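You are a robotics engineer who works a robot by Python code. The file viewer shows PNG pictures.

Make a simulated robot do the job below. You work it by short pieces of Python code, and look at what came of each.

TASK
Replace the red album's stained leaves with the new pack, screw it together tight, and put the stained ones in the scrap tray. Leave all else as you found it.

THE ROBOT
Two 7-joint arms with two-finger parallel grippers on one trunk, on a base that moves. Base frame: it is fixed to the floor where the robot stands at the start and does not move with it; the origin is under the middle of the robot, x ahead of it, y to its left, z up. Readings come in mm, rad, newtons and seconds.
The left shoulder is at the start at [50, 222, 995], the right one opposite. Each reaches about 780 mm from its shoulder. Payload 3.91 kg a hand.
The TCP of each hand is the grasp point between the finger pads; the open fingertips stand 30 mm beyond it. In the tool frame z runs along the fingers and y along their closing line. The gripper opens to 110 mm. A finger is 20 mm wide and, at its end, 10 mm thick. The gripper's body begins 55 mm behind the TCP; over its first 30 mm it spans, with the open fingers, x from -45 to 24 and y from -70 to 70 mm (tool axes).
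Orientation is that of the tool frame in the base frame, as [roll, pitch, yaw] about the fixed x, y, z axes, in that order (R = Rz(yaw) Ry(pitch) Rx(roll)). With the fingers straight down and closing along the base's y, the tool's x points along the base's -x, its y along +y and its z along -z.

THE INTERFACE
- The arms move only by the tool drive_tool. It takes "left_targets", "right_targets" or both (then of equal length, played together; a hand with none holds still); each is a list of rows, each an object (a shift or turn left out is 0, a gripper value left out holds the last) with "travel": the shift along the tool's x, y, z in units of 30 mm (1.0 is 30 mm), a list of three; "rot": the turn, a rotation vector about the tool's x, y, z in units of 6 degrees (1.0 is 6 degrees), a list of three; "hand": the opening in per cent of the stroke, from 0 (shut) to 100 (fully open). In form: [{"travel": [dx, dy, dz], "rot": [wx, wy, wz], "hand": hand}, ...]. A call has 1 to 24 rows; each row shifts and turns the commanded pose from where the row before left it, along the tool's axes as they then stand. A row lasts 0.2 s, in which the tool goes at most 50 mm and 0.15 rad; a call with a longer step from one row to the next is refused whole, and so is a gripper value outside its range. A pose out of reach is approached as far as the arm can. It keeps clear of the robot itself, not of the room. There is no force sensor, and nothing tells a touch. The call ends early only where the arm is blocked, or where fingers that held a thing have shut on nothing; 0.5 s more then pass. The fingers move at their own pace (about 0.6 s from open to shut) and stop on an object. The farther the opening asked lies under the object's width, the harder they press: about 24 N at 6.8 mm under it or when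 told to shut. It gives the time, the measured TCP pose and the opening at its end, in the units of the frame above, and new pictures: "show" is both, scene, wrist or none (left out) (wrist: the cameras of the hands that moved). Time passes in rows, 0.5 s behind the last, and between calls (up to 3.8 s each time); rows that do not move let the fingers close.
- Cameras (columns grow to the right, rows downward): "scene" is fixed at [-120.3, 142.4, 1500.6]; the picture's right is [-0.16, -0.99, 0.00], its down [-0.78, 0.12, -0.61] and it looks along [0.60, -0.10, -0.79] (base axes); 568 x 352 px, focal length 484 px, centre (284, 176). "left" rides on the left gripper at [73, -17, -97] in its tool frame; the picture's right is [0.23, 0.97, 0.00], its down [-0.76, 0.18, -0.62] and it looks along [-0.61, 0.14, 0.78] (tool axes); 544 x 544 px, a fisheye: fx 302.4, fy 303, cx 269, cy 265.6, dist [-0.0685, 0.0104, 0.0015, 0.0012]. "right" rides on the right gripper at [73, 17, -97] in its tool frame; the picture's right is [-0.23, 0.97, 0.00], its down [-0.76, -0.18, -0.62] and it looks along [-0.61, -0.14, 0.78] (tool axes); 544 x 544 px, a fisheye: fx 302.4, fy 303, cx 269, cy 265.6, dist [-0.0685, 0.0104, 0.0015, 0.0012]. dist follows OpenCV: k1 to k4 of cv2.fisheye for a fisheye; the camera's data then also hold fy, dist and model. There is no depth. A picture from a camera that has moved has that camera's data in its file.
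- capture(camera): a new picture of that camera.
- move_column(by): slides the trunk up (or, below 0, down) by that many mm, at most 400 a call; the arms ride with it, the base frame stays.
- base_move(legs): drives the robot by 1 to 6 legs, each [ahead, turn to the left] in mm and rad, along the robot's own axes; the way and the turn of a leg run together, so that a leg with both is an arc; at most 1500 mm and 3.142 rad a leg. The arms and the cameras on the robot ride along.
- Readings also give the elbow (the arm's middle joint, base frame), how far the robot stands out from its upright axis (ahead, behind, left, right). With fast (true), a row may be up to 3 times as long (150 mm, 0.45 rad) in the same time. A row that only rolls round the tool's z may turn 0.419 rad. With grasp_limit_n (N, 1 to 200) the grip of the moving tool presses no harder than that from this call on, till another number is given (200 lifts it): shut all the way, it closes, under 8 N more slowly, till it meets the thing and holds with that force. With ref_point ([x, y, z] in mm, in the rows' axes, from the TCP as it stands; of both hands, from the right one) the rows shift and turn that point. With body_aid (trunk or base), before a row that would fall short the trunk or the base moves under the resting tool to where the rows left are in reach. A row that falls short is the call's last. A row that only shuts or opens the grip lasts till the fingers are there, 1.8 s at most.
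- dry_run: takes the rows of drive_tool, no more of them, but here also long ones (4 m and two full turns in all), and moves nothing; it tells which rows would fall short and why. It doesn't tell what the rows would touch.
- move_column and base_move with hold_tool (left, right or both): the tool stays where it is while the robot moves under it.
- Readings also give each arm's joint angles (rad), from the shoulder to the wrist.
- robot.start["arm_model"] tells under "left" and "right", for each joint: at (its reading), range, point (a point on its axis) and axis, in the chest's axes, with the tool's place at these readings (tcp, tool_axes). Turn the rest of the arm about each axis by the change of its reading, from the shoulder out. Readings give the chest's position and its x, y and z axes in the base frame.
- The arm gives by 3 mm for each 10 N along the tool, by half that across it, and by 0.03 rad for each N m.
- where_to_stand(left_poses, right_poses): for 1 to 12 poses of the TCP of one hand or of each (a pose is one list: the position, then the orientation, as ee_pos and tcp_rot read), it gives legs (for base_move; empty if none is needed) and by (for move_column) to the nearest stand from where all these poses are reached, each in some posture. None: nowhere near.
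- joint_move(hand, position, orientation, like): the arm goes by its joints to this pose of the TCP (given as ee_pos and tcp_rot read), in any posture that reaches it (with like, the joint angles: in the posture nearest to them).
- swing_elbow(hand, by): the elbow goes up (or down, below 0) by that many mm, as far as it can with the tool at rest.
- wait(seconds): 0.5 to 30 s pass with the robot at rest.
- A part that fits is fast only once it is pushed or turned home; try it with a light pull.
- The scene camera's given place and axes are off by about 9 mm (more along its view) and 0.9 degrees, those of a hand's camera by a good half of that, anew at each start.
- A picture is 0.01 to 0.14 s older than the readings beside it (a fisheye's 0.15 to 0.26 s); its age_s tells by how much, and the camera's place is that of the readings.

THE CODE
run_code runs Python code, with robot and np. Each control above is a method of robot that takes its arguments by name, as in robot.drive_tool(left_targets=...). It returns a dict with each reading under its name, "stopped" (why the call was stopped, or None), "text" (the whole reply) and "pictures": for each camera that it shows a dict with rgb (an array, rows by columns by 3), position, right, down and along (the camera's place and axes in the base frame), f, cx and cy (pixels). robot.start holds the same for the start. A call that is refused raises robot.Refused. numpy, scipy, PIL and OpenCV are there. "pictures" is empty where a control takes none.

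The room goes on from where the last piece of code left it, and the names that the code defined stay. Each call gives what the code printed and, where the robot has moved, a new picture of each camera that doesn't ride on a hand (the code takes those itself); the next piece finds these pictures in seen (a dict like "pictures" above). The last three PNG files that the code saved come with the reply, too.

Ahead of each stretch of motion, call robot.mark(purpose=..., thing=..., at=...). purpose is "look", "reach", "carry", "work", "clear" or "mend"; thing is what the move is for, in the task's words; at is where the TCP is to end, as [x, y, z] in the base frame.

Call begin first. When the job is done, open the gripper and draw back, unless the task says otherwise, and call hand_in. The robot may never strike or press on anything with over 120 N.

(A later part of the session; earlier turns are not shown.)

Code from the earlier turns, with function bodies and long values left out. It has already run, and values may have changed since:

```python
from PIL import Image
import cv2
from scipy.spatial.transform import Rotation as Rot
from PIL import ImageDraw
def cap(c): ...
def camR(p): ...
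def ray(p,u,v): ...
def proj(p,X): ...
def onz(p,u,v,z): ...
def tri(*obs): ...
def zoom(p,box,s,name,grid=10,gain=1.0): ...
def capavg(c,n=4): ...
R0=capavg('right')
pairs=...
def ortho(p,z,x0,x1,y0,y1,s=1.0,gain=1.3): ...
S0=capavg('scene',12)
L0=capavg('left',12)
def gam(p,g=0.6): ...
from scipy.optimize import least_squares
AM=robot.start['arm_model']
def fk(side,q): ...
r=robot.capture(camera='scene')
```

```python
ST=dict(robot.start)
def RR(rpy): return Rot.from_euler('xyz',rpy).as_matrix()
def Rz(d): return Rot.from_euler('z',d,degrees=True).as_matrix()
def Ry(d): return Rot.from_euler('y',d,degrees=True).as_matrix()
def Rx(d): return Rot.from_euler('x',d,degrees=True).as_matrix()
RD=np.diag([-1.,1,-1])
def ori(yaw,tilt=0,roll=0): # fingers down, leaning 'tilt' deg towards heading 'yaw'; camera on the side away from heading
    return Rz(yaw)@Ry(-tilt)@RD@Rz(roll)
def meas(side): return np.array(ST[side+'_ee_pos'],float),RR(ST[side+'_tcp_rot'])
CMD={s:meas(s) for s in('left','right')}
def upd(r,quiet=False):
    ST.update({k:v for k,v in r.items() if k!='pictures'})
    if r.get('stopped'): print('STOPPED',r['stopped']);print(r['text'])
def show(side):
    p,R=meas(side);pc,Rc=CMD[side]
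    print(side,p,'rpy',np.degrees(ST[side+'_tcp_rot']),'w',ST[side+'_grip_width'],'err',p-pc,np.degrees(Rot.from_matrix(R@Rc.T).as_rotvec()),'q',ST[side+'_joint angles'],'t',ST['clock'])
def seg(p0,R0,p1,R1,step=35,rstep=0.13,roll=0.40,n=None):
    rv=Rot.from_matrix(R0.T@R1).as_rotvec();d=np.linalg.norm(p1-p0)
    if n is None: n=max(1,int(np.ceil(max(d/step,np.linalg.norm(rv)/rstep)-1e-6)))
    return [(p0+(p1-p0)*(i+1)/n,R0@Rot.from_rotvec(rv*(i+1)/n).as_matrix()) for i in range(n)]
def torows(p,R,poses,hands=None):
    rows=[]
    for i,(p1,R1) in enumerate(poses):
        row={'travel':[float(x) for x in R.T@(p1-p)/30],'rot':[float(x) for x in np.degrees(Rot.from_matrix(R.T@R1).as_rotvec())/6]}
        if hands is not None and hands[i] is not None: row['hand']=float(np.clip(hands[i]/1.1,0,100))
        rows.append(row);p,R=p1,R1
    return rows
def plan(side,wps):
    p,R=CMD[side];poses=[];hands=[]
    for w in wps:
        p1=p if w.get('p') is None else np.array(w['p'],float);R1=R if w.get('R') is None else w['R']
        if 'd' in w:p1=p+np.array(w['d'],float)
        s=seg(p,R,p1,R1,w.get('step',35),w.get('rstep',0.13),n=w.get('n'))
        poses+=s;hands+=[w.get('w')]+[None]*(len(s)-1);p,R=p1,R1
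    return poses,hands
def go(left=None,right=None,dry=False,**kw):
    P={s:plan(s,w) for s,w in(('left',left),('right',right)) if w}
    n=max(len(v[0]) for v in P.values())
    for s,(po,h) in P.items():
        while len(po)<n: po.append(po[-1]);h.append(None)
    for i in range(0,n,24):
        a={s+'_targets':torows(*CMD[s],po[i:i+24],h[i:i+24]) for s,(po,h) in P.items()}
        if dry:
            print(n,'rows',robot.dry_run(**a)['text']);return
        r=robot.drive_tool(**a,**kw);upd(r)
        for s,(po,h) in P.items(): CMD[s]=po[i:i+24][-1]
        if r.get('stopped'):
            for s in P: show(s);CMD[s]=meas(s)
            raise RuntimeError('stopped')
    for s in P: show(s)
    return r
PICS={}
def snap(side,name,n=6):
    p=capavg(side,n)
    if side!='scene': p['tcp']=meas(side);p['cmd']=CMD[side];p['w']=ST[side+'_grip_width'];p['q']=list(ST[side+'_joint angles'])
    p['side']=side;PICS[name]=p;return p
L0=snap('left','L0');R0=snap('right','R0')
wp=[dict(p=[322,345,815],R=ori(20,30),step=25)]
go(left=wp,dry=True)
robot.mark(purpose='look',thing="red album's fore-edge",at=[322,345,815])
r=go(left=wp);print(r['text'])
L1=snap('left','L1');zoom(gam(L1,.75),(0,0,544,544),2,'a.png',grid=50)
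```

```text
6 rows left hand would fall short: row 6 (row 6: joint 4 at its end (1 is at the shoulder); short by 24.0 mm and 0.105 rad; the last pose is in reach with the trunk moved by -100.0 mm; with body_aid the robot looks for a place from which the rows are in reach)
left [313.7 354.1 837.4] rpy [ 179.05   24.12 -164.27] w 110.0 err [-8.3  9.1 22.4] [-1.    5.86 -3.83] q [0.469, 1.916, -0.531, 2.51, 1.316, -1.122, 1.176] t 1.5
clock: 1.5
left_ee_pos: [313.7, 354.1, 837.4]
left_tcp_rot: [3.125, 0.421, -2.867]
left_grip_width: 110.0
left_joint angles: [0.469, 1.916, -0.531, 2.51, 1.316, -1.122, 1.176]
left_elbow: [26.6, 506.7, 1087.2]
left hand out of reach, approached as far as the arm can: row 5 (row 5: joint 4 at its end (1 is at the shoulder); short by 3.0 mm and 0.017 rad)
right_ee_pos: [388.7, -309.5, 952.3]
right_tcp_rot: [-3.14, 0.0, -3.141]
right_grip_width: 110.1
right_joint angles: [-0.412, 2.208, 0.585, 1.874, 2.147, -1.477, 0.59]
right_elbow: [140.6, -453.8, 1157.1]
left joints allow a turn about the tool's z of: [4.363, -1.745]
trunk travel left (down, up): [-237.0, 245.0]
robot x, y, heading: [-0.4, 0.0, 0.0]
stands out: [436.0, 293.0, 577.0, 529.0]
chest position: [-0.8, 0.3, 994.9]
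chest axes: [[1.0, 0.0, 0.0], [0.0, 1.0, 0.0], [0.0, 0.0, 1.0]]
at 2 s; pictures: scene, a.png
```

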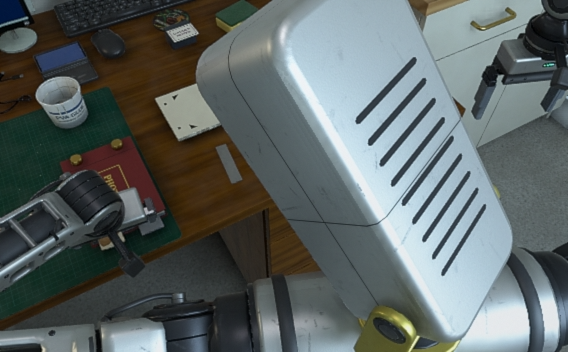

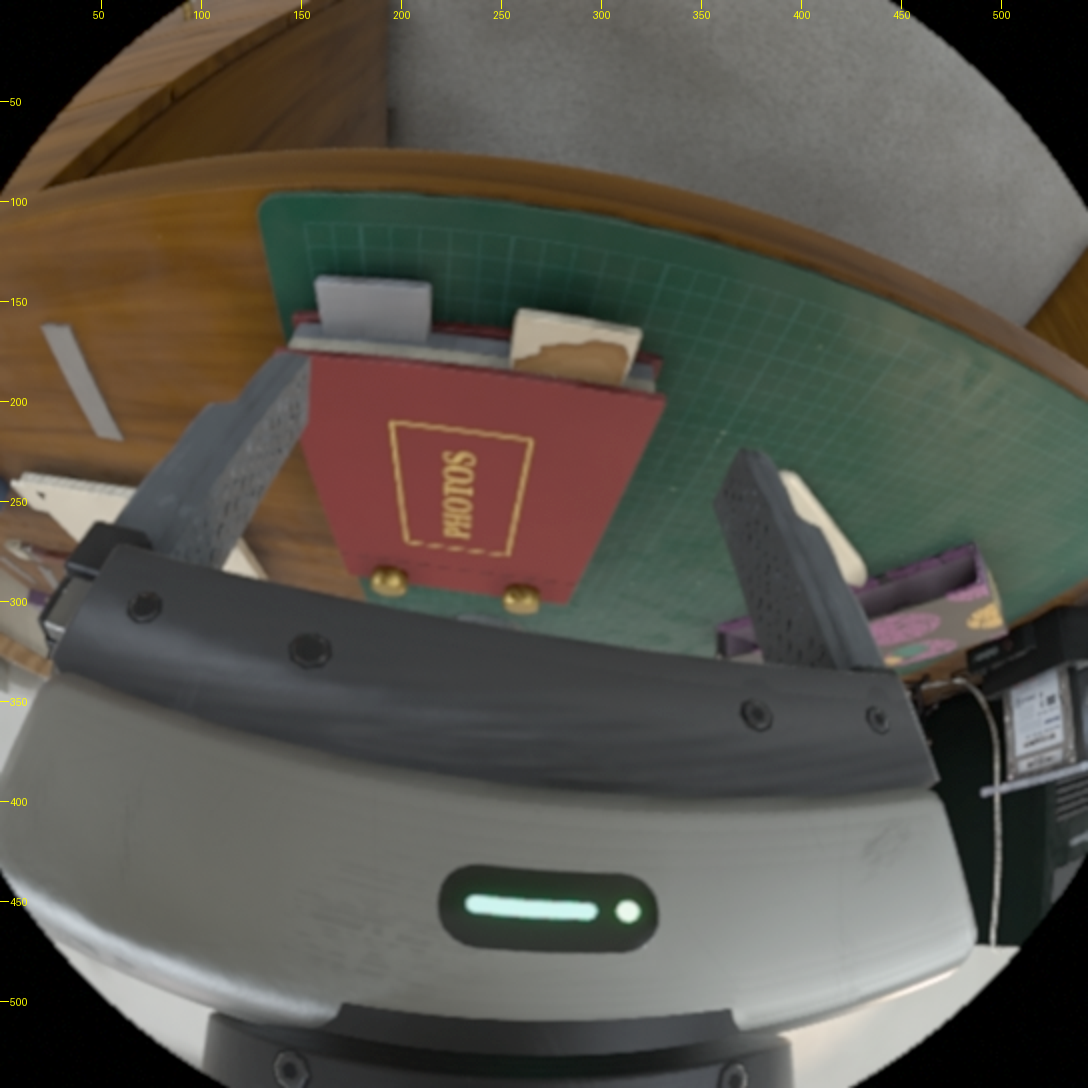

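```python
CMD['left']=meas('left')
L1=snap('left','L1',12);S1=snap('scene','S1',12)
zoom(gam(L1,.75),(135,125,345,215),6,'a.png')
zoom(gam(L1,.75),(160,255,300,320),9,'b.png')
zoom(gam(S1,.75),(50,125,145,185),12,'c.png')
```

```text
at 2 s; pictures: a.png, b.png, c.png
```

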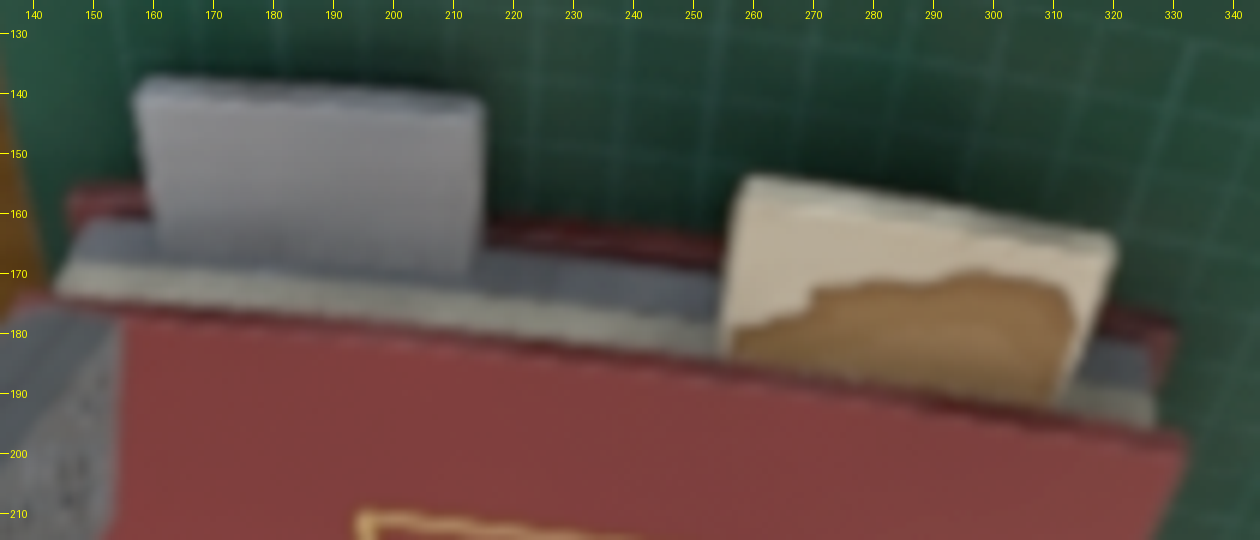

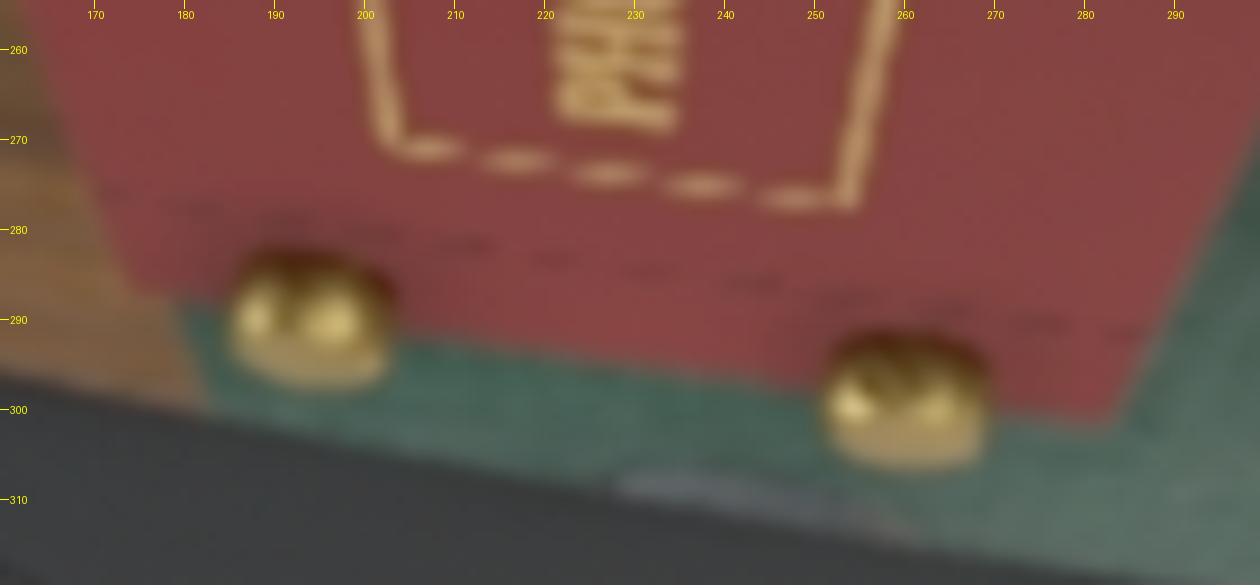

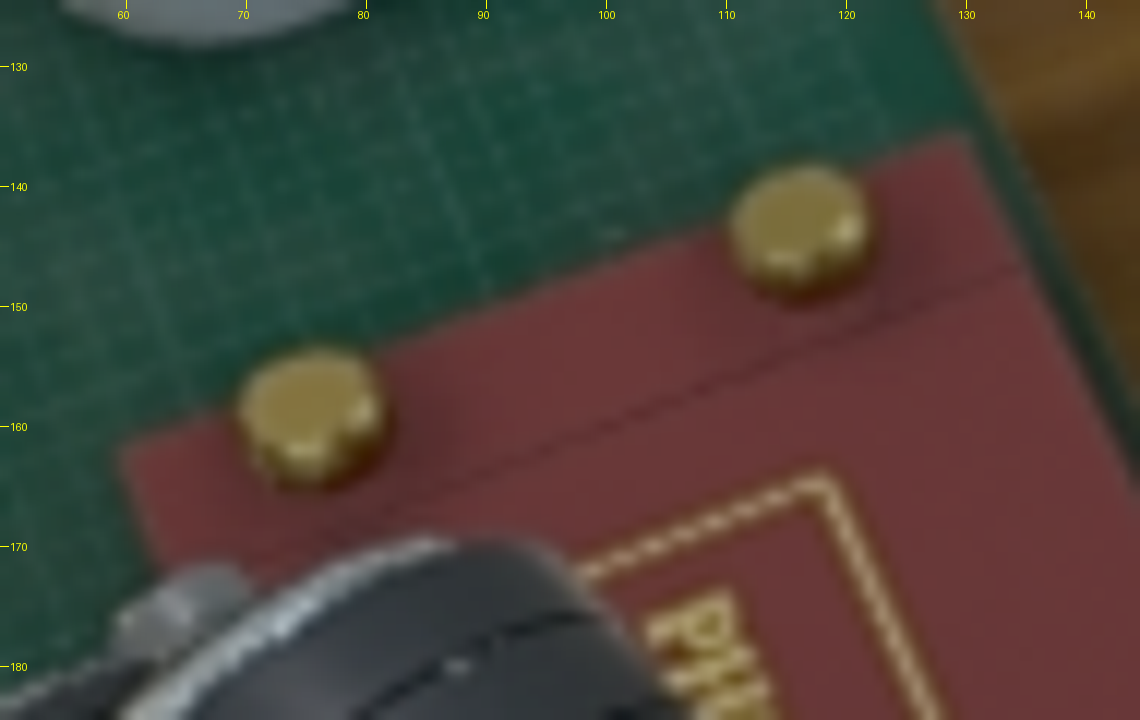

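```python
pairs={'cov NL':((332.5,199.5),(275.3,195.5)),'gold NR':((194.7,210.7),(192,232)),'gold FR':((202.5,270.5),(214,298.5)),'gold FL':((254,277.5),(254.3,295.7)),
'stab L':((320.5,166.5),(258,173)),'stab R':((257.5,157),(218,177.5)),'gtab L':((215,143.5),(194,180.5)),'gtab R':((156.5,140),(159.5,186.5)),'back NL':((330.5,179),(274.5,185))}
for k,(a,b) in pairs.items(): print(k,tri((L1,*a),(L0,*b)))
for z in (755,760,765):
    P=[onz(L1,*uv,z) for uv in [(332.5,199.5),(283,302),(174.5,286.5),(137,175.5)]]
    print(z,P,[np.linalg.norm(P[i]-P[(i+1)%4]).round(1) for i in range(4)])
ortho(gam(S1,.8),740,150,950,-100,800,1.3,1).save('a.png');ortho(gam(L1,.8),740,150,950,-100,800,1.3,1).save('b.png')
zoom(gam(L1,.75),(0,150,150,310),7,'c.png')
```

```text
cov NL (array([335.42, 410.24, 759.1 ]), [2.34, 2.34])
gold NR (array([391.8 , 331.07, 767.37]), [1.58, 1.58])
gold FR (array([490.15, 366.76, 764.08]), [1.52, 1.52])
gold FL (array([473.42, 417.18, 763.17]), [1.46, 1.46])
stab L (array([316.85, 387.6 , 755.67]), [2.94, 2.94])
stab R (array([326.43, 349.36, 762.26]), [2.51, 2.51])
gtab L (array([337.58, 324.23, 753.16]), [1.9, 1.9])
gtab R (array([347.64, 288.38, 757.81]), [1.06, 1.06])
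back NL (array([331.83, 408.01, 742.81]), [3.4, 3.4])
755 [array([341.52, 412.54, 755.  ]), array([534.94, 485.78, 755.  ]), array([581.94, 351.82, 755.  ]), array([391.36, 279.67, 755.  ])] [np.float64(206.8), np.float64(142.0), np.float64(203.8), np.float64(141.9)]
760 [array([337.04, 408.77, 760.  ]), array([523.52, 479.38, 760.  ]), array([568.83, 350.22, 760.  ]), array([385.08, 280.66, 760.  ])] [np.float64(199.4), np.float64(136.9), np.float64(196.5), np.float64(136.8)]
765 [array([332.55, 404.99, 765.  ]), array([512.09, 472.98, 765.  ]), array([555.72, 348.62, 765.  ]), array([378.81, 281.65, 765.  ])] [np.float64(192.0), np.float64(131.8), np.float64(189.2), np.float64(131.7)]
at 2 s; pictures: a.png, b.png, c.png
```

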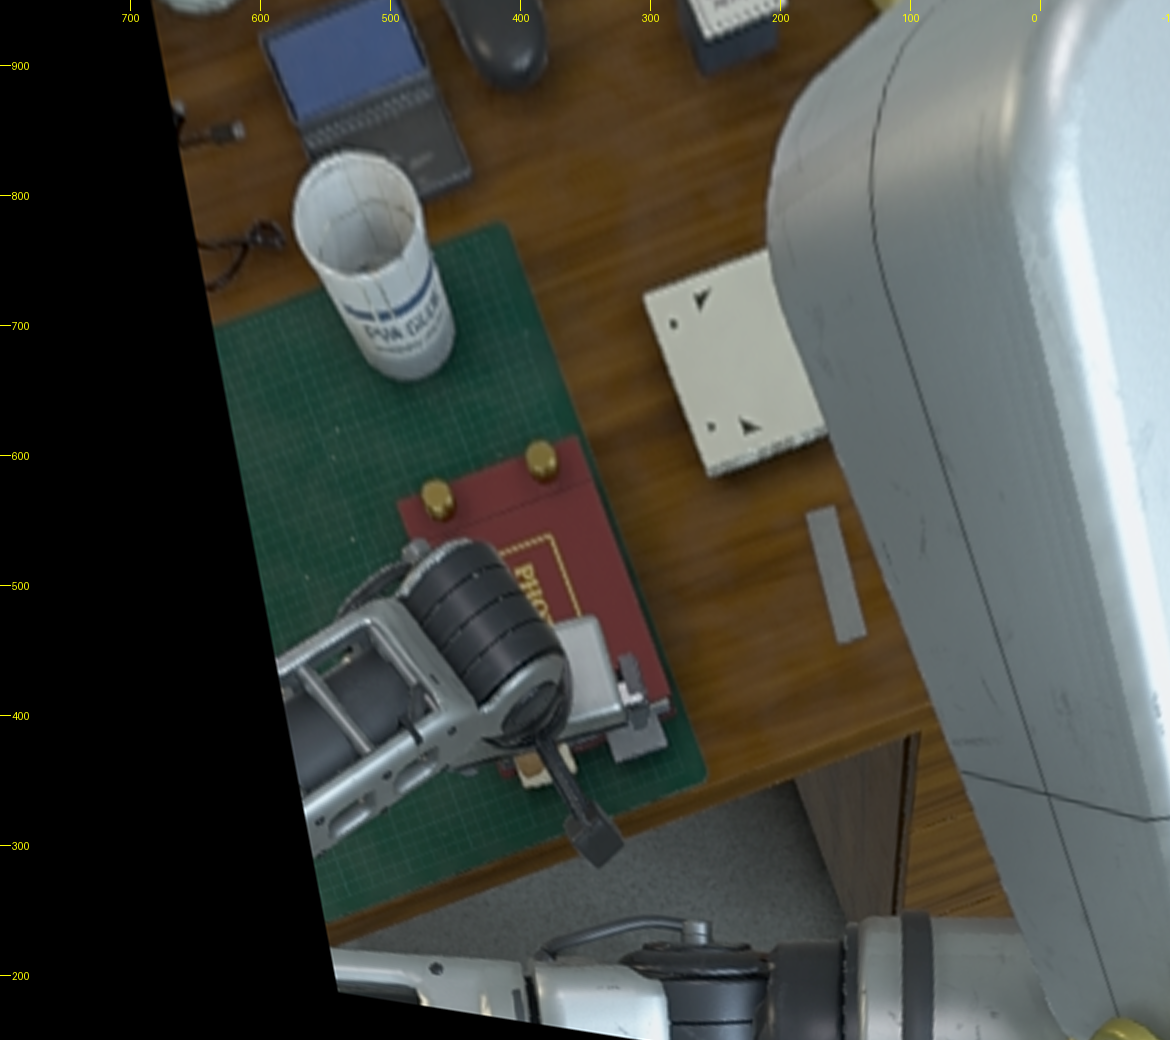

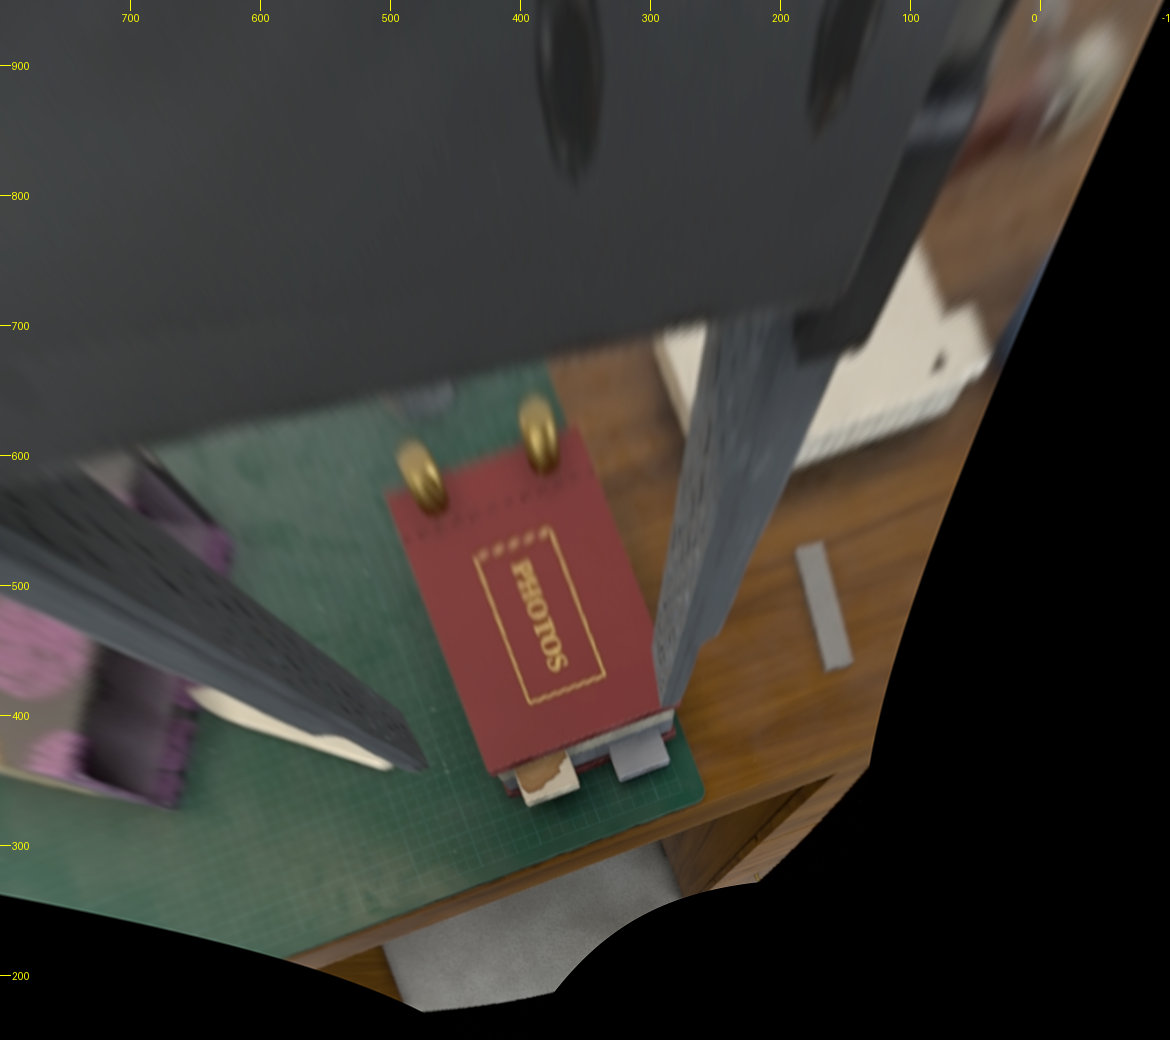

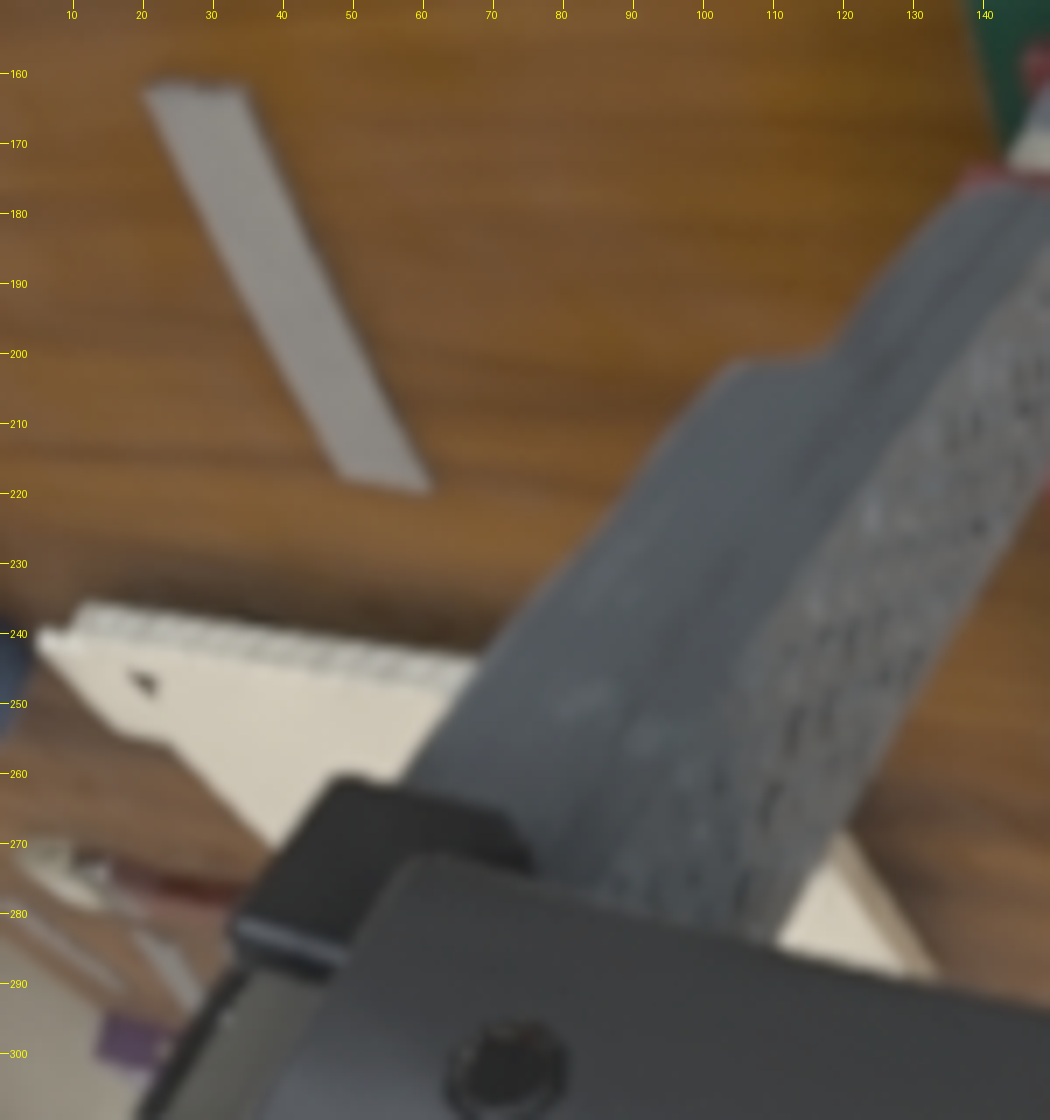

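```python
AY=20.6;AO=np.array([361,344.7,0])
def A(u,v,z): return AO+Rz(AY)@np.array([u,v,z],float)
def toA(p): return Rz(-AY)@(np.array(p,float)-AO)
def pose(p,R): return [float(x) for x in p]+[float(x) for x in Rot.from_matrix(R).as_euler('xyz')]
for n,p in dict(base=[0,0,0],newtab=[665,90,740],trayNL=[515,-50,737],trayFL=[730,45,737],trayNR=[625,-300,737],strip1=[445,150,737],strip2=[540,172,737],folder=[365,505,737],cup=[680,500,737],edge=[330,262,737],packNL=[575,255,737]).items(): print(n,toA(p))
def wts(L,Rr):
    a={}
    if L:a['left_poses']=L
    if Rr:a['right_poses']=Rr
    r=robot.where_to_stand(**a);return r['text'].replace('\n',' | ')
for roll in (90,-90):
    L=[pose(A(-40,0,775),ori(AY,90,roll)),pose(A(0,0,775),ori(AY,90,roll)),pose(A(181,40,795),ori(AY)),pose(A(181,-40,795),ori(AY))]
    print(roll,'L',wts(L,None))
    Rr=[pose(A(-12,35,780),ori(AY)),pose([665,90,768],ori(AY+90)),pose([640,-30,800],ori(AY-90))]
    print(roll,'LR',wts(L,Rr))
print('R',wts(None,Rr))
```

```text
base [-459.2  -195.64    0.  ]
newtab [ 194.95 -345.37  740.  ]
trayNL [   5.28 -423.65  737.  ]
trayFL [ 239.96 -410.37  737.  ]
trayNR [  20.29 -696.36  737.  ]
strip1 [  10.13 -211.81  737.  ]
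strip2 [ 106.79 -224.64  737.  ]
folder [ 60.14 148.64 737.  ]
cup [353.24  33.13 737.  ]
edge [-58.12 -66.51 737.  ]
packNL [ 168.76 -159.26  737.  ]
90 L legs: [[75.0, 0.0]] | by: 0.0
90 LR legs: [[0.0, 0.785], [106.1, 0.0], [0.0, -0.262]] | by: 0.0
-90 L legs: [[75.0, 0.0]] | by: 0.0
-90 LR legs: None | by: None
R legs: [[0.0, 1.107], [167.7, 0.0], [0.0, -0.583]] | by: 0.0
at 2 s; pictures: scene
```

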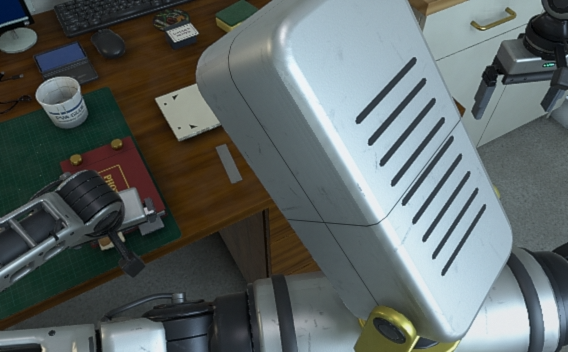

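```python
a=ortho(gam(L0,.7),60,-200,600,-500,700,.6,1);b=ortho(gam(R0,.7),60,-200,600,-500,700,.6,1)
im=Image.new('RGB',(a.width,a.height*2));im.paste(a,(0,0));im.paste(b,(0,a.height));im.save('a.png')
print('knees',tri((L0,147,50),(R0,431,16)),tri((L0,60,55),(R0,333,14)))
def ik(side,p,R,q0,wq=0.02):
    rg=np.array(AM[side]['range']);q0=np.clip(q0,rg[:,0]+1e-3,rg[:,1]-1e-3)
    def f(q):
        t,Rq,_=fk(side,q)
        return np.r_[(t-p)/100,Rot.from_matrix(Rq@R.T).as_rotvec()*2,wq*(q-q0)]
    s=least_squares(f,q0,bounds=(rg[:,0],rg[:,1]),max_nfev=40)
    return s.x,np.linalg.norm(s.fun[:6])*100
def quality(side,q):
    rg=np.array(AM[side]['range']);t,Rq,P=fk(side,q)
    m=np.minimum(q-rg[:,0],rg[:,1]-q).min()
    pts=np.vstack([np.linspace(P[1],P[3],6)[1:],np.linspace(P[3],P[5],6),np.linspace(P[5],t,4)])
    return m,np.hypot(pts[:,0],pts[:,1]).min(),P[3]
def allik(side,p,R,n=12):
    rg=np.array(AM[side]['range']);rng=np.random.default_rng(0);out=[]
    for i in range(n):
        q,e=ik(side,p,R,rg.mean(1)+(rg[:,1]-rg[:,0])*rng.uniform(-.35,.35,7))
        if e<1: out.append((q,)+quality(side,q))
    return sorted(out,key=lambda o:-min(o[1],(o[2]-130)/150))
def tochest(p,R,B,hd,h):
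    return Rz(-hd)@(np.array(p)-np.array([B[0],B[1],h])),Rz(-hd)@R
keys=[('left','hor+',A(-45,0,775),ori(AY,90,90)),('left','hor-',A(-45,0,775),ori(AY,90,-90)),('left','scrR',A(181,-40,795),ori(AY)),
('right','stab',A(-12,35,780),ori(AY)),('right','stab180',A(-12,35,780),ori(AY+180)),('right','ntab',A(195,-345,768),ori(AY+90)),('right','ntab180',A(195,-345,768),ori(AY-90)),('right','tray',A(160,-455,790),ori(AY-90))]
import time;t0=time.time()
for u0,v0,dl,h in[(-365,-130,5,995)]:
    B=A(u0,v0,0);print(u0,v0,dl,h,B)
    for s,n,p,R in keys:
        o=allik(s,*tochest(p,R,B,AY+dl,h))
        print(' ',n,len(o))
        for x in o[:3]:print('     ',x[0],round(x[1],2),round(x[2]),x[3].round())
print(time.time()-t0)
```

```text
knees (array([201.37, 106.27, 395.25]), [6.46, 6.46]) (array([ 200.45, -136.03,  406.24]), [10.46, 10.46])
-365 -130 5 995 [65.08 94.59  0.  ]
  hor+ 10
      [-0.64  0.14 -0.53  2.36 -1.4  -0.42 -0.41] 0.15 171 [-113.  253. -248.]
      [ 0.1   0.7  -1.28  2.36 -1.25 -1.29 -0.13] 0.15 184 [  80.  400. -238.]
      [ 0.41  0.73 -1.59  2.36 -1.17 -1.52 -0.05] 0.15 184 [ 144.  407. -215.]
  hor- 11
      [ 0.21  0.72 -1.39  2.36  1.92  1.37 -0.1 ] 0.15 184 [ 103.  404. -230.]
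      [ 0.65  0.71 -1.83  2.36  2.04  1.69  0.03] 0.15 184 [ 190.  401. -193.]
      [-0.8  -0.19 -0.37  2.36  2.28  0.06 -1.1 ] 0.15 137 [-145.  159. -217.]
  scrR 7
      [ 1.67  0.13 -1.81  1.   -1.36  1.43 -2.39] 0.53 251 [347. 242.  25.]
      [ 1.75  0.11 -1.97  1.    1.93 -1.36  0.73] 0.51 250 [345. 236.  44.]
      [ 1.61  0.14 -1.68  1.   -1.48  1.5  -2.38] 0.51 252 [347. 245.   8.]
  stab 7
      [ 1.55 -0.17 -1.64  1.38 -1.57  1.5  -1.5 ] 0.23 235 [ 340. -153.   -6.]
      [ 1.28 -0.19 -1.35  1.38 -1.91  1.78 -1.55] 0.21 233 [ 328. -148.  -78.]
      [ 1.73 -0.19 -1.82  1.38 -1.36  1.32 -1.52] 0.21 233 [ 335. -146.   41.]
  stab180 6
      [ 1.55 -0.17 -1.63  1.38 -1.59  1.51  1.64] 0.24 235 [ 340. -153.   -9.]
      [ 1.91 -0.26 -2.01  1.38 -1.11  1.15  1.55] 0.14 229 [ 320. -129.   85.]
      [ 1.19 -0.21 -1.25  1.38 -2.04  1.87  1.55] 0.14 230 [ 318. -140. -102.]
  ntab 6
      [ 1.03  0.54 -0.72  1.29  0.94 -1.91 -1.05] 0.1 269 [ 282. -365. -122.]
      [ 0.97  0.47 -0.56  1.29 -2.35  1.98  2.03] 0.03 265 [ 283. -347. -139.]
      [ 0.97  0.47 -0.56  1.29  0.79 -1.98 -1.12] 0.02 265 [ 282. -347. -139.]
  ntab180 12
      [ 1.6   0.71 -1.75  1.29 -1.5   1.42 -0.91] 0.58 276 [ 289. -401.    4.]
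      [ 1.74  0.67 -1.99  1.29 -1.35  1.31 -0.93] 0.57 275 [ 292. -394.   33.]
      [ 1.56  0.71 -1.68  1.29 -1.55  1.46 -0.91] 0.55 276 [ 288. -402.   -5.]
  tray 12
      [ 1.64  1.02 -1.73  1.43 -1.52  1.48 -1.08] 0.52 284 [ 223. -465.    9.]
      [ 1.62  1.02 -1.7   1.43 -1.53  1.49 -1.08] 0.51 284 [ 223. -465.    7.]
      [ 1.47  1.02 -1.47  1.43 -1.62  1.57 -1.08] 0.43 284 [ 222. -465.  -15.]
3.0291075706481934
at 2 s; pictures: a.png
```

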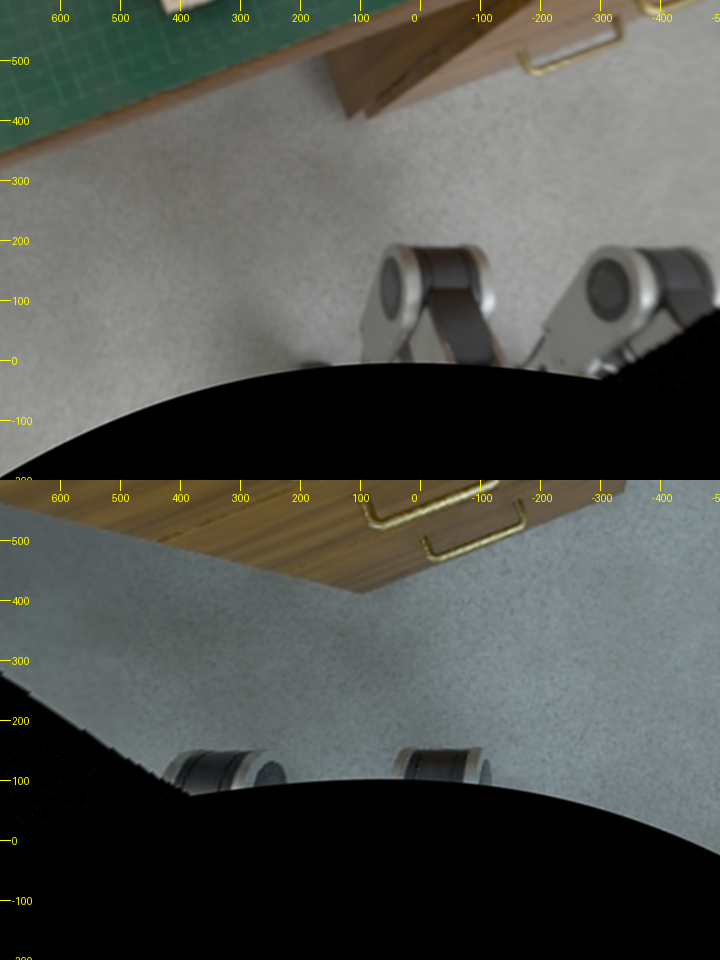

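```python
robot.mark(purpose='reach',thing='red album',at=[169,532,837])
r=robot.base_move(legs=[[0,0.576],[118,0]]);upd(r);print(r['text'])
CMD={s:meas(s) for s in('left','right')}
L2=snap('left','L2');R2=snap('right','R2');S2=snap('scene','S2')
zoom(gam(L2,.75),(0,0,544,400),2,'a.png',grid=50);zoom(gam(R2,.75),(0,0,544,400),2,'b.png',grid=50)
```

```text
clock: 4.5
left_ee_pos: [167.1, 531.1, 838.2]
left_tcp_rot: [3.126, 0.424, -2.28]
left_grip_width: 110.0
left_joint angles: [0.468, 1.915, -0.529, 2.512, 1.316, -1.129, 1.187]
left_elbow: [-161.5, 499.5, 1083.6]
right_ee_pos: [590.5, 17.4, 952.8]
right_tcp_rot: [3.142, -0.001, -2.563]
right_grip_width: 110.1
right_joint angles: [-0.412, 2.208, 0.585, 1.874, 2.147, -1.477, 0.59]
right_elbow: [464.4, -241.8, 1162.3]
trunk travel left (down, up): [-237.0, 245.0]
robot x, y, heading: [97.6, 63.5, 0.579]
stands out: [436.0, 293.0, 578.0, 529.0]
chest position: [96.7, 63.8, 995.5]
chest axes: [[0.8372, 0.547, -0.0002], [-0.547, 0.8372, 0.0], [0.0002, 0.0001, 1.0]]
at 5 s; pictures: scene, a.png, b.png
```

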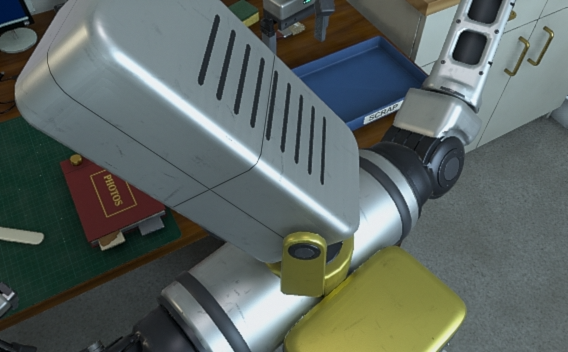

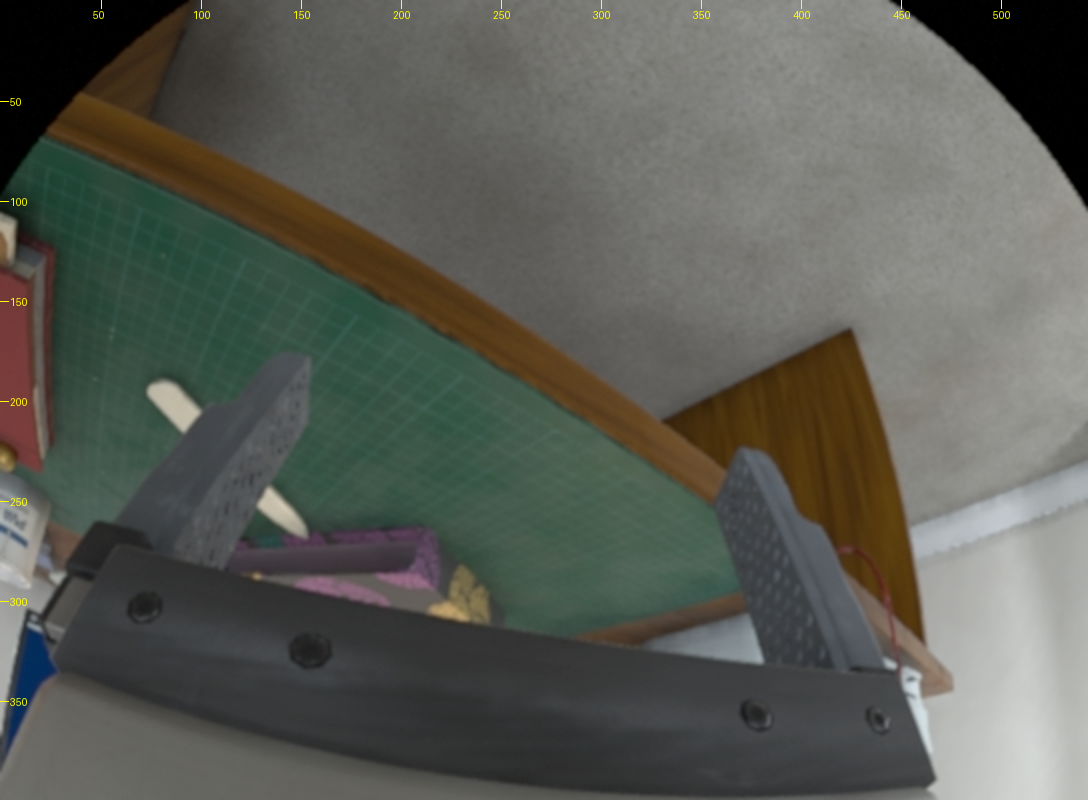

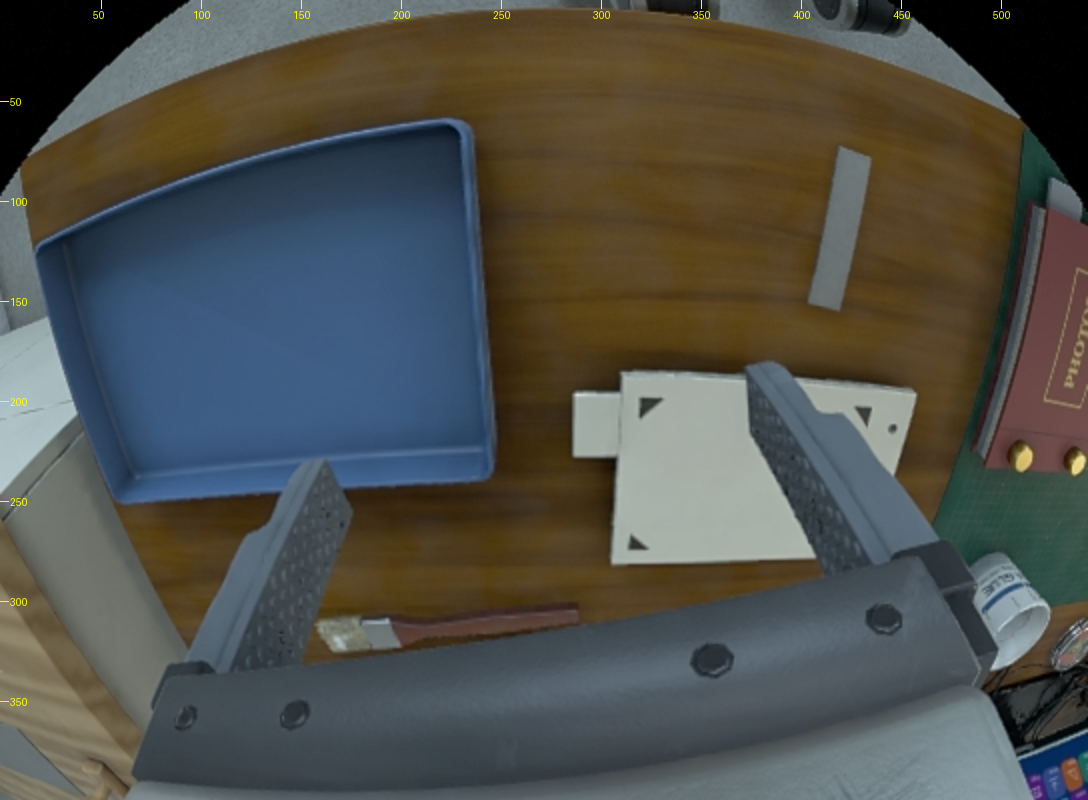

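```python
def orthoA(p,z,u0,u1,v0,v1,s=1.0,g=None,marks=()):
    us=np.arange(u1,u0,-1/s);vs=np.arange(v1,v0,-1/s)
    V,U=np.meshgrid(vs,us);P=np.c_[U.ravel(),V.ravel(),np.full(U.size,z)]@Rz(AY).T+AO
    uv=proj(p,P).astype(np.float32)
    im=Image.fromarray(cv2.remap(p['rgb'],uv[:,0].reshape(U.shape),uv[:,1].reshape(U.shape),cv2.INTER_CUBIC));d=ImageDraw.Draw(im)
    g=g or (50 if s<2 else (20 if s<5 else 10))
    for x in range(int(np.ceil(u0/g))*g,int(u1),g): d.line([0,(u1-x)*s,10,(u1-x)*s],fill='yellow');d.text((12,(u1-x)*s-5),str(x),fill='yellow')
    for y in range(int(np.ceil(v0/g))*g,int(v1),g): d.line([(v1-y)*s,0,(v1-y)*s,10],fill='yellow');d.text(((v1-y)*s-8,12),str(y),fill='yellow')
    for u,v in marks:
        x,y=(v1-v)*s,(u1-u)*s;d.line([x-5,y,x+5,y],fill='cyan');d.line([x,y-5,x,y+5],fill='cyan')
    return im
orthoA(gam(R2,.75),737,-100,420,-750,100,1.5).save('a.png')
zoom(gam(R2,.75),(275,170,470,295),6,'b.png')
def intool(p):
    t,R=p['tcp'];q=dict(p);q['position']=R.T@(p['position']-t)
    for k in('right','down','along'):q[k]=R.T@p[k]
    return q
for n in('L0','L1','L2','R0','R2'):
    q=intool(PICS[n]);print(n,q['position'],Rot.from_matrix(camR(q)).as_euler('xyz',degrees=True))
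def onx(p,u,v,x,ax=0):
    o,d=ray(p,u,v);return o+d*(x-o[ax])/d[ax]
q=intool(R2)
for uv in[(372,183),(387,180.5),(407,205),(420,206),(468,270),(472,269)]:print(uv,onx(q,*uv,10))
a=Image.fromarray(gam(R0,.7)['rgb']).crop((70,215,190,345)).resize((720,780),Image.BICUBIC);b=Image.fromarray(gam(R0,.7)['rgb']).crop((360,170,490,300)).resize((780,780),Image.BICUBIC)
im=Image.new('RGB',(1500,780));im.paste(a,(0,0));im.paste(b,(720,0));im.save('c.png')
```

```text
L0 [ 74.82 -17.09 -95.72] [-38.43  -0.01  76.84]
L1 [ 73.76 -17.08 -95.78] [-38.6   -0.06  76.8 ]
L2 [ 73.31 -16.07 -97.43] [-38.46   0.05  76.72]
R0 [ 73.39  17.69 -96.93] [-38.58   0.03 103.18]
R2 [ 73.47  15.64 -95.13] [-38.61   0.05 103.05]
(372, 183) [10.   52.65 36.26]
(387, 180.5) [10.   60.94 36.73]
(407, 205) [10.   60.9  10.41]
(420, 206) [10.   66.28  8.05]
(468, 270) [ 10.    66.27 -34.33]
(472, 269) [ 10.    68.01 -34.33]
at 5 s; pictures: a.png, b.png, c.png
```

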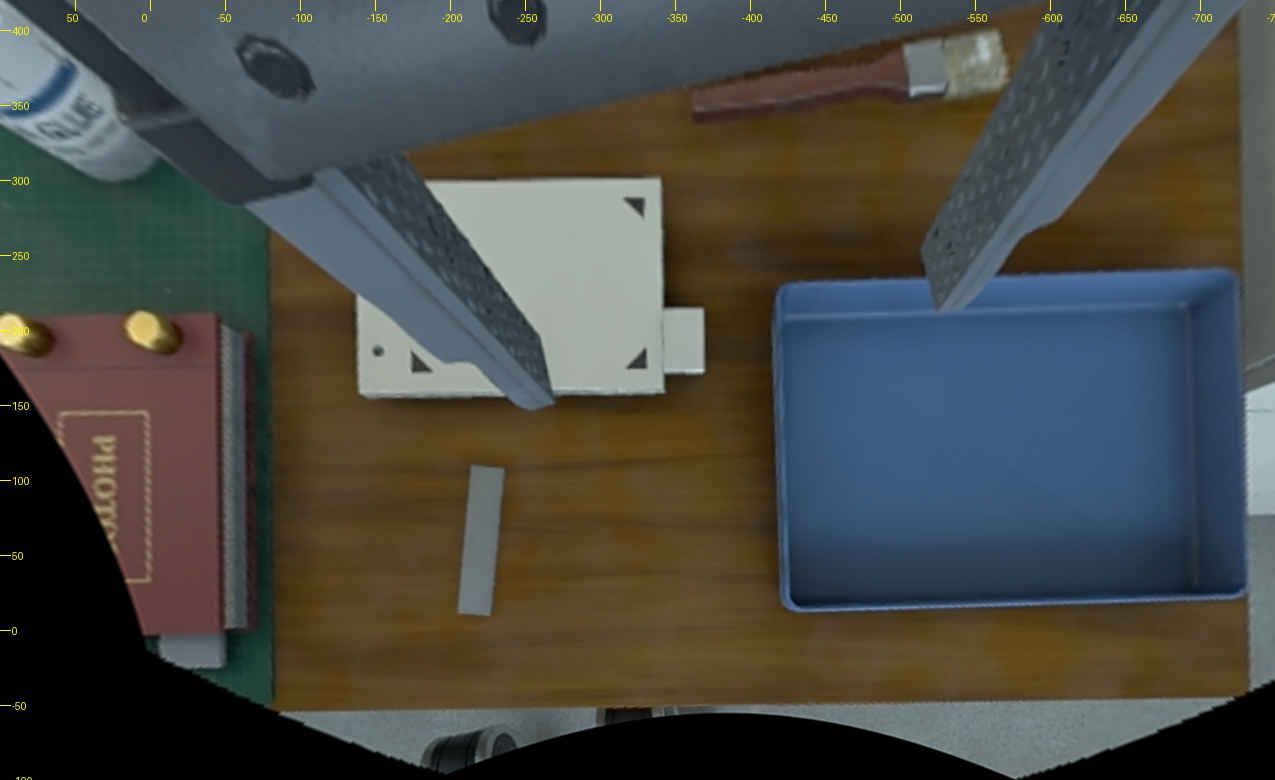

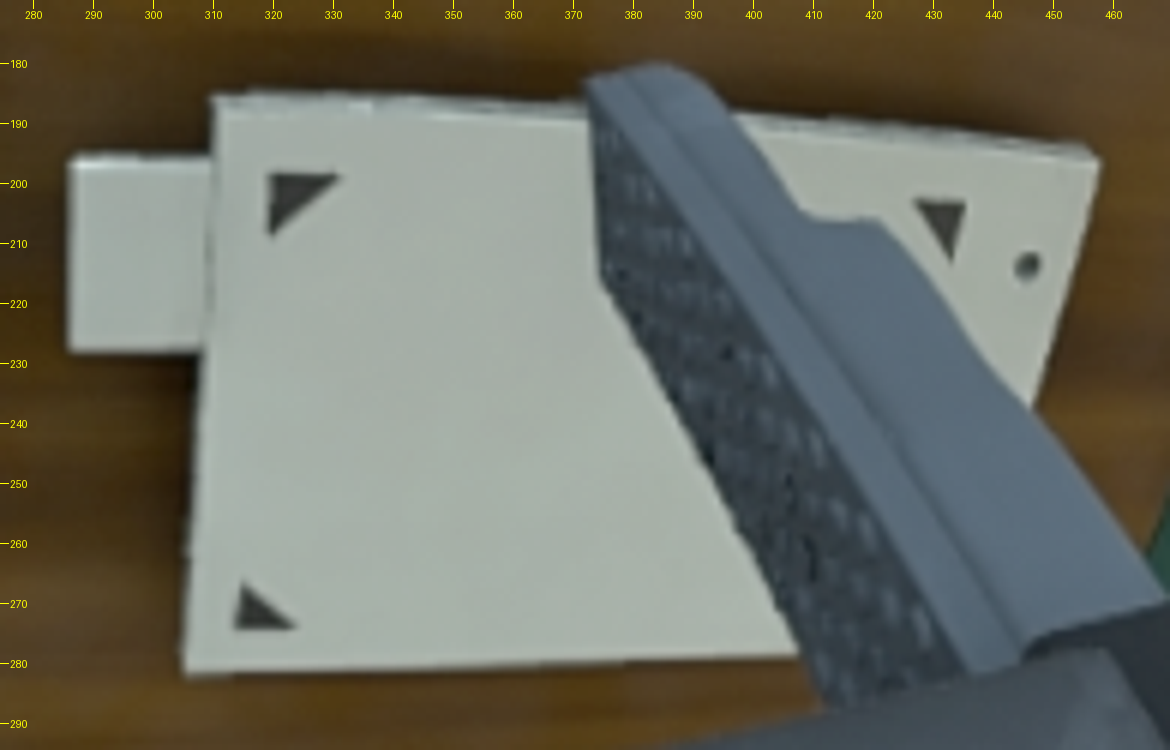

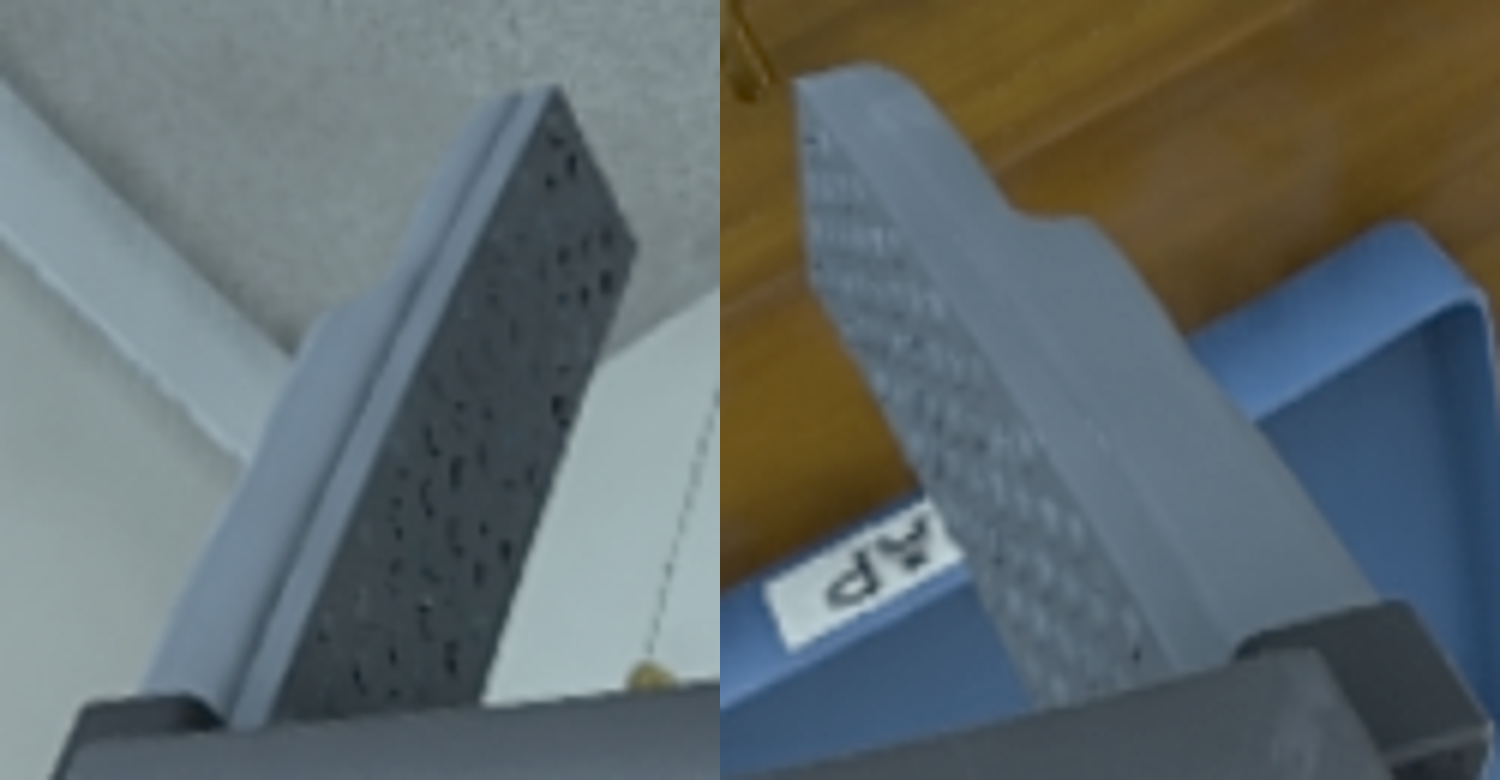

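```python
def tipto(pt,R,off=(0,0,30)): return np.array(pt)-R@np.array(off,float)
RH=ori(AY+25,40)
wl=[dict(p=A(130,25,885),R=ori(AY),step=30)]
wr=[dict(p=A(70,-200,890),R=ori(AY+20,15),n=12)]
go(left=wl,right=wr,dry=True)
go(right=wr+[dict(p=tipto(A(55,-3,762),RH,(10,0,30)),R=RH)],dry=True)
go(left=wl+[dict(p=A(181,40,850),R=ori(AY-90),n=1),dict(p=A(181,40,800),R=ori(AY-185),n=1)],dry=True)
```

```text
12 rows every row is in reach
19 rows right hand would fall short: row 14, 15, 16, 17, 18, 19 (row 14: joint 1, 2 at its end (1 is at the shoulder); short by 14.0 mm and 0.017 rad; another posture of the arm reaches the last pose; with body_aid the robot looks for a place from which the rows are in reach)
14 rows every row is in reach
at 5 s; pictures: scene
```

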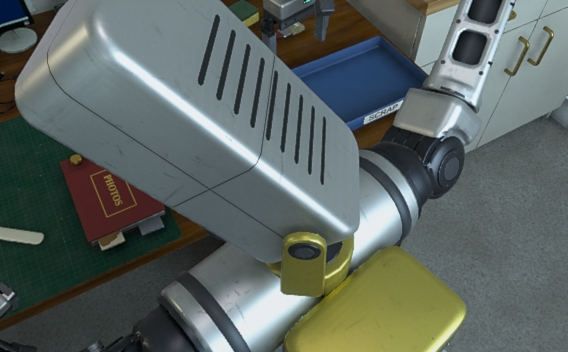

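```python
def chest(): return np.array(ST['chest position']),np.array(ST['chest axes']).T
def w2c(p,R):
    c,C=chest();return C.T@(np.array(p)-c),C.T@R
def fkw(side,q):
    c,C=chest();t,R,P=fk(side,q);return C@t+c,C@R,P@C.T+c
def jpath(side,q1):
    q0=np.array(ST[side+'_joint angles'])
    for s in np.linspace(0,1,7):
        t,R,P=fkw(side,q0+(q1-q0)*s);print('  ',toA(t).round(),R[:,2],'elbow',toA(P[3]).round())
qL,e=ik('left',*w2c(A(130,25,885),ori(AY)),np.array([1.7,.5,-1.8,1.3,1.8,-1.5,.7]));print(qL,e);jpath('left',qL)
qR,e=ik('right',*w2c(A(90,-150,890),ori(AY+20,15)),np.array([1.7,.3,-1.8,1.5,1.8,-1.3,1.5]));print(qR,e);jpath('right',qR)
q2,e=ik('right',*w2c(tipto(A(55,-3,762),RH,(10,0,30)),RH),qR);print(q2,e,quality('right',q2))
```

```text
[ 1.84  0.37 -1.73  1.34  1.83 -1.57  0.74] 0.0032654618761887603
   [-116.  244.  838.] [ 0.25  0.32 -0.91] elbow [-432.  329. 1084.]
   [-76. 242. 818.] [ 0.32  0.15 -0.94] elbow [-407.  349. 1015.]
   [-26. 213. 802.] [ 0.34 -0.04 -0.94] elbow [-350.  355.  965.]
   [ 25. 165. 799.] [ 0.3  -0.19 -0.94] elbow [-274.  343.  947.]
   [ 69. 110. 813.] [ 0.2  -0.24 -0.95] elbow [-197.  314.  962.]
   [103.  61. 841.] [ 0.09 -0.18 -0.98] elbow [-133.  267. 1007.]
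   [130.  25. 885.] [-0. -0. -1.] elbow [ -96.  204. 1069.]
[ 1.96  0.54 -1.75  1.92  1.64 -1.39  1.24] 0.013580687690577166
   [ 100. -387.  953.] [-0.  0. -1.] elbow [-111. -584. 1159.]
   [  98. -469.  939.] [ 0.02  0.18 -0.98] elbow [-168. -642. 1103.]
   [  99. -468.  892.] [-0.04  0.38 -0.93] elbow [-174. -664. 1021.]
   [ 113. -391.  860.] [-0.15  0.49 -0.86] elbow [-127. -646.  957.]
   [ 114. -281.  862.] [-0.22  0.47 -0.86] elbow [ -53. -595.  947.]
   [  96. -189.  878.] [-0.13  0.34 -0.93] elbow [   8. -527.  998.]
   [  90. -150.  890.] [ 0.2   0.17 -0.97] elbow [  22. -454. 1093.]
[ 1.7   0.07 -1.88  1.91  0.88 -1.35  1.81] 0.03700879282210536 (np.float64(0.4668769090144101), np.float64(247.71244782624376), array([ 346.55, -222.65,   32.68]))
at 5 s; pictures: none, as the robot has not moved
```

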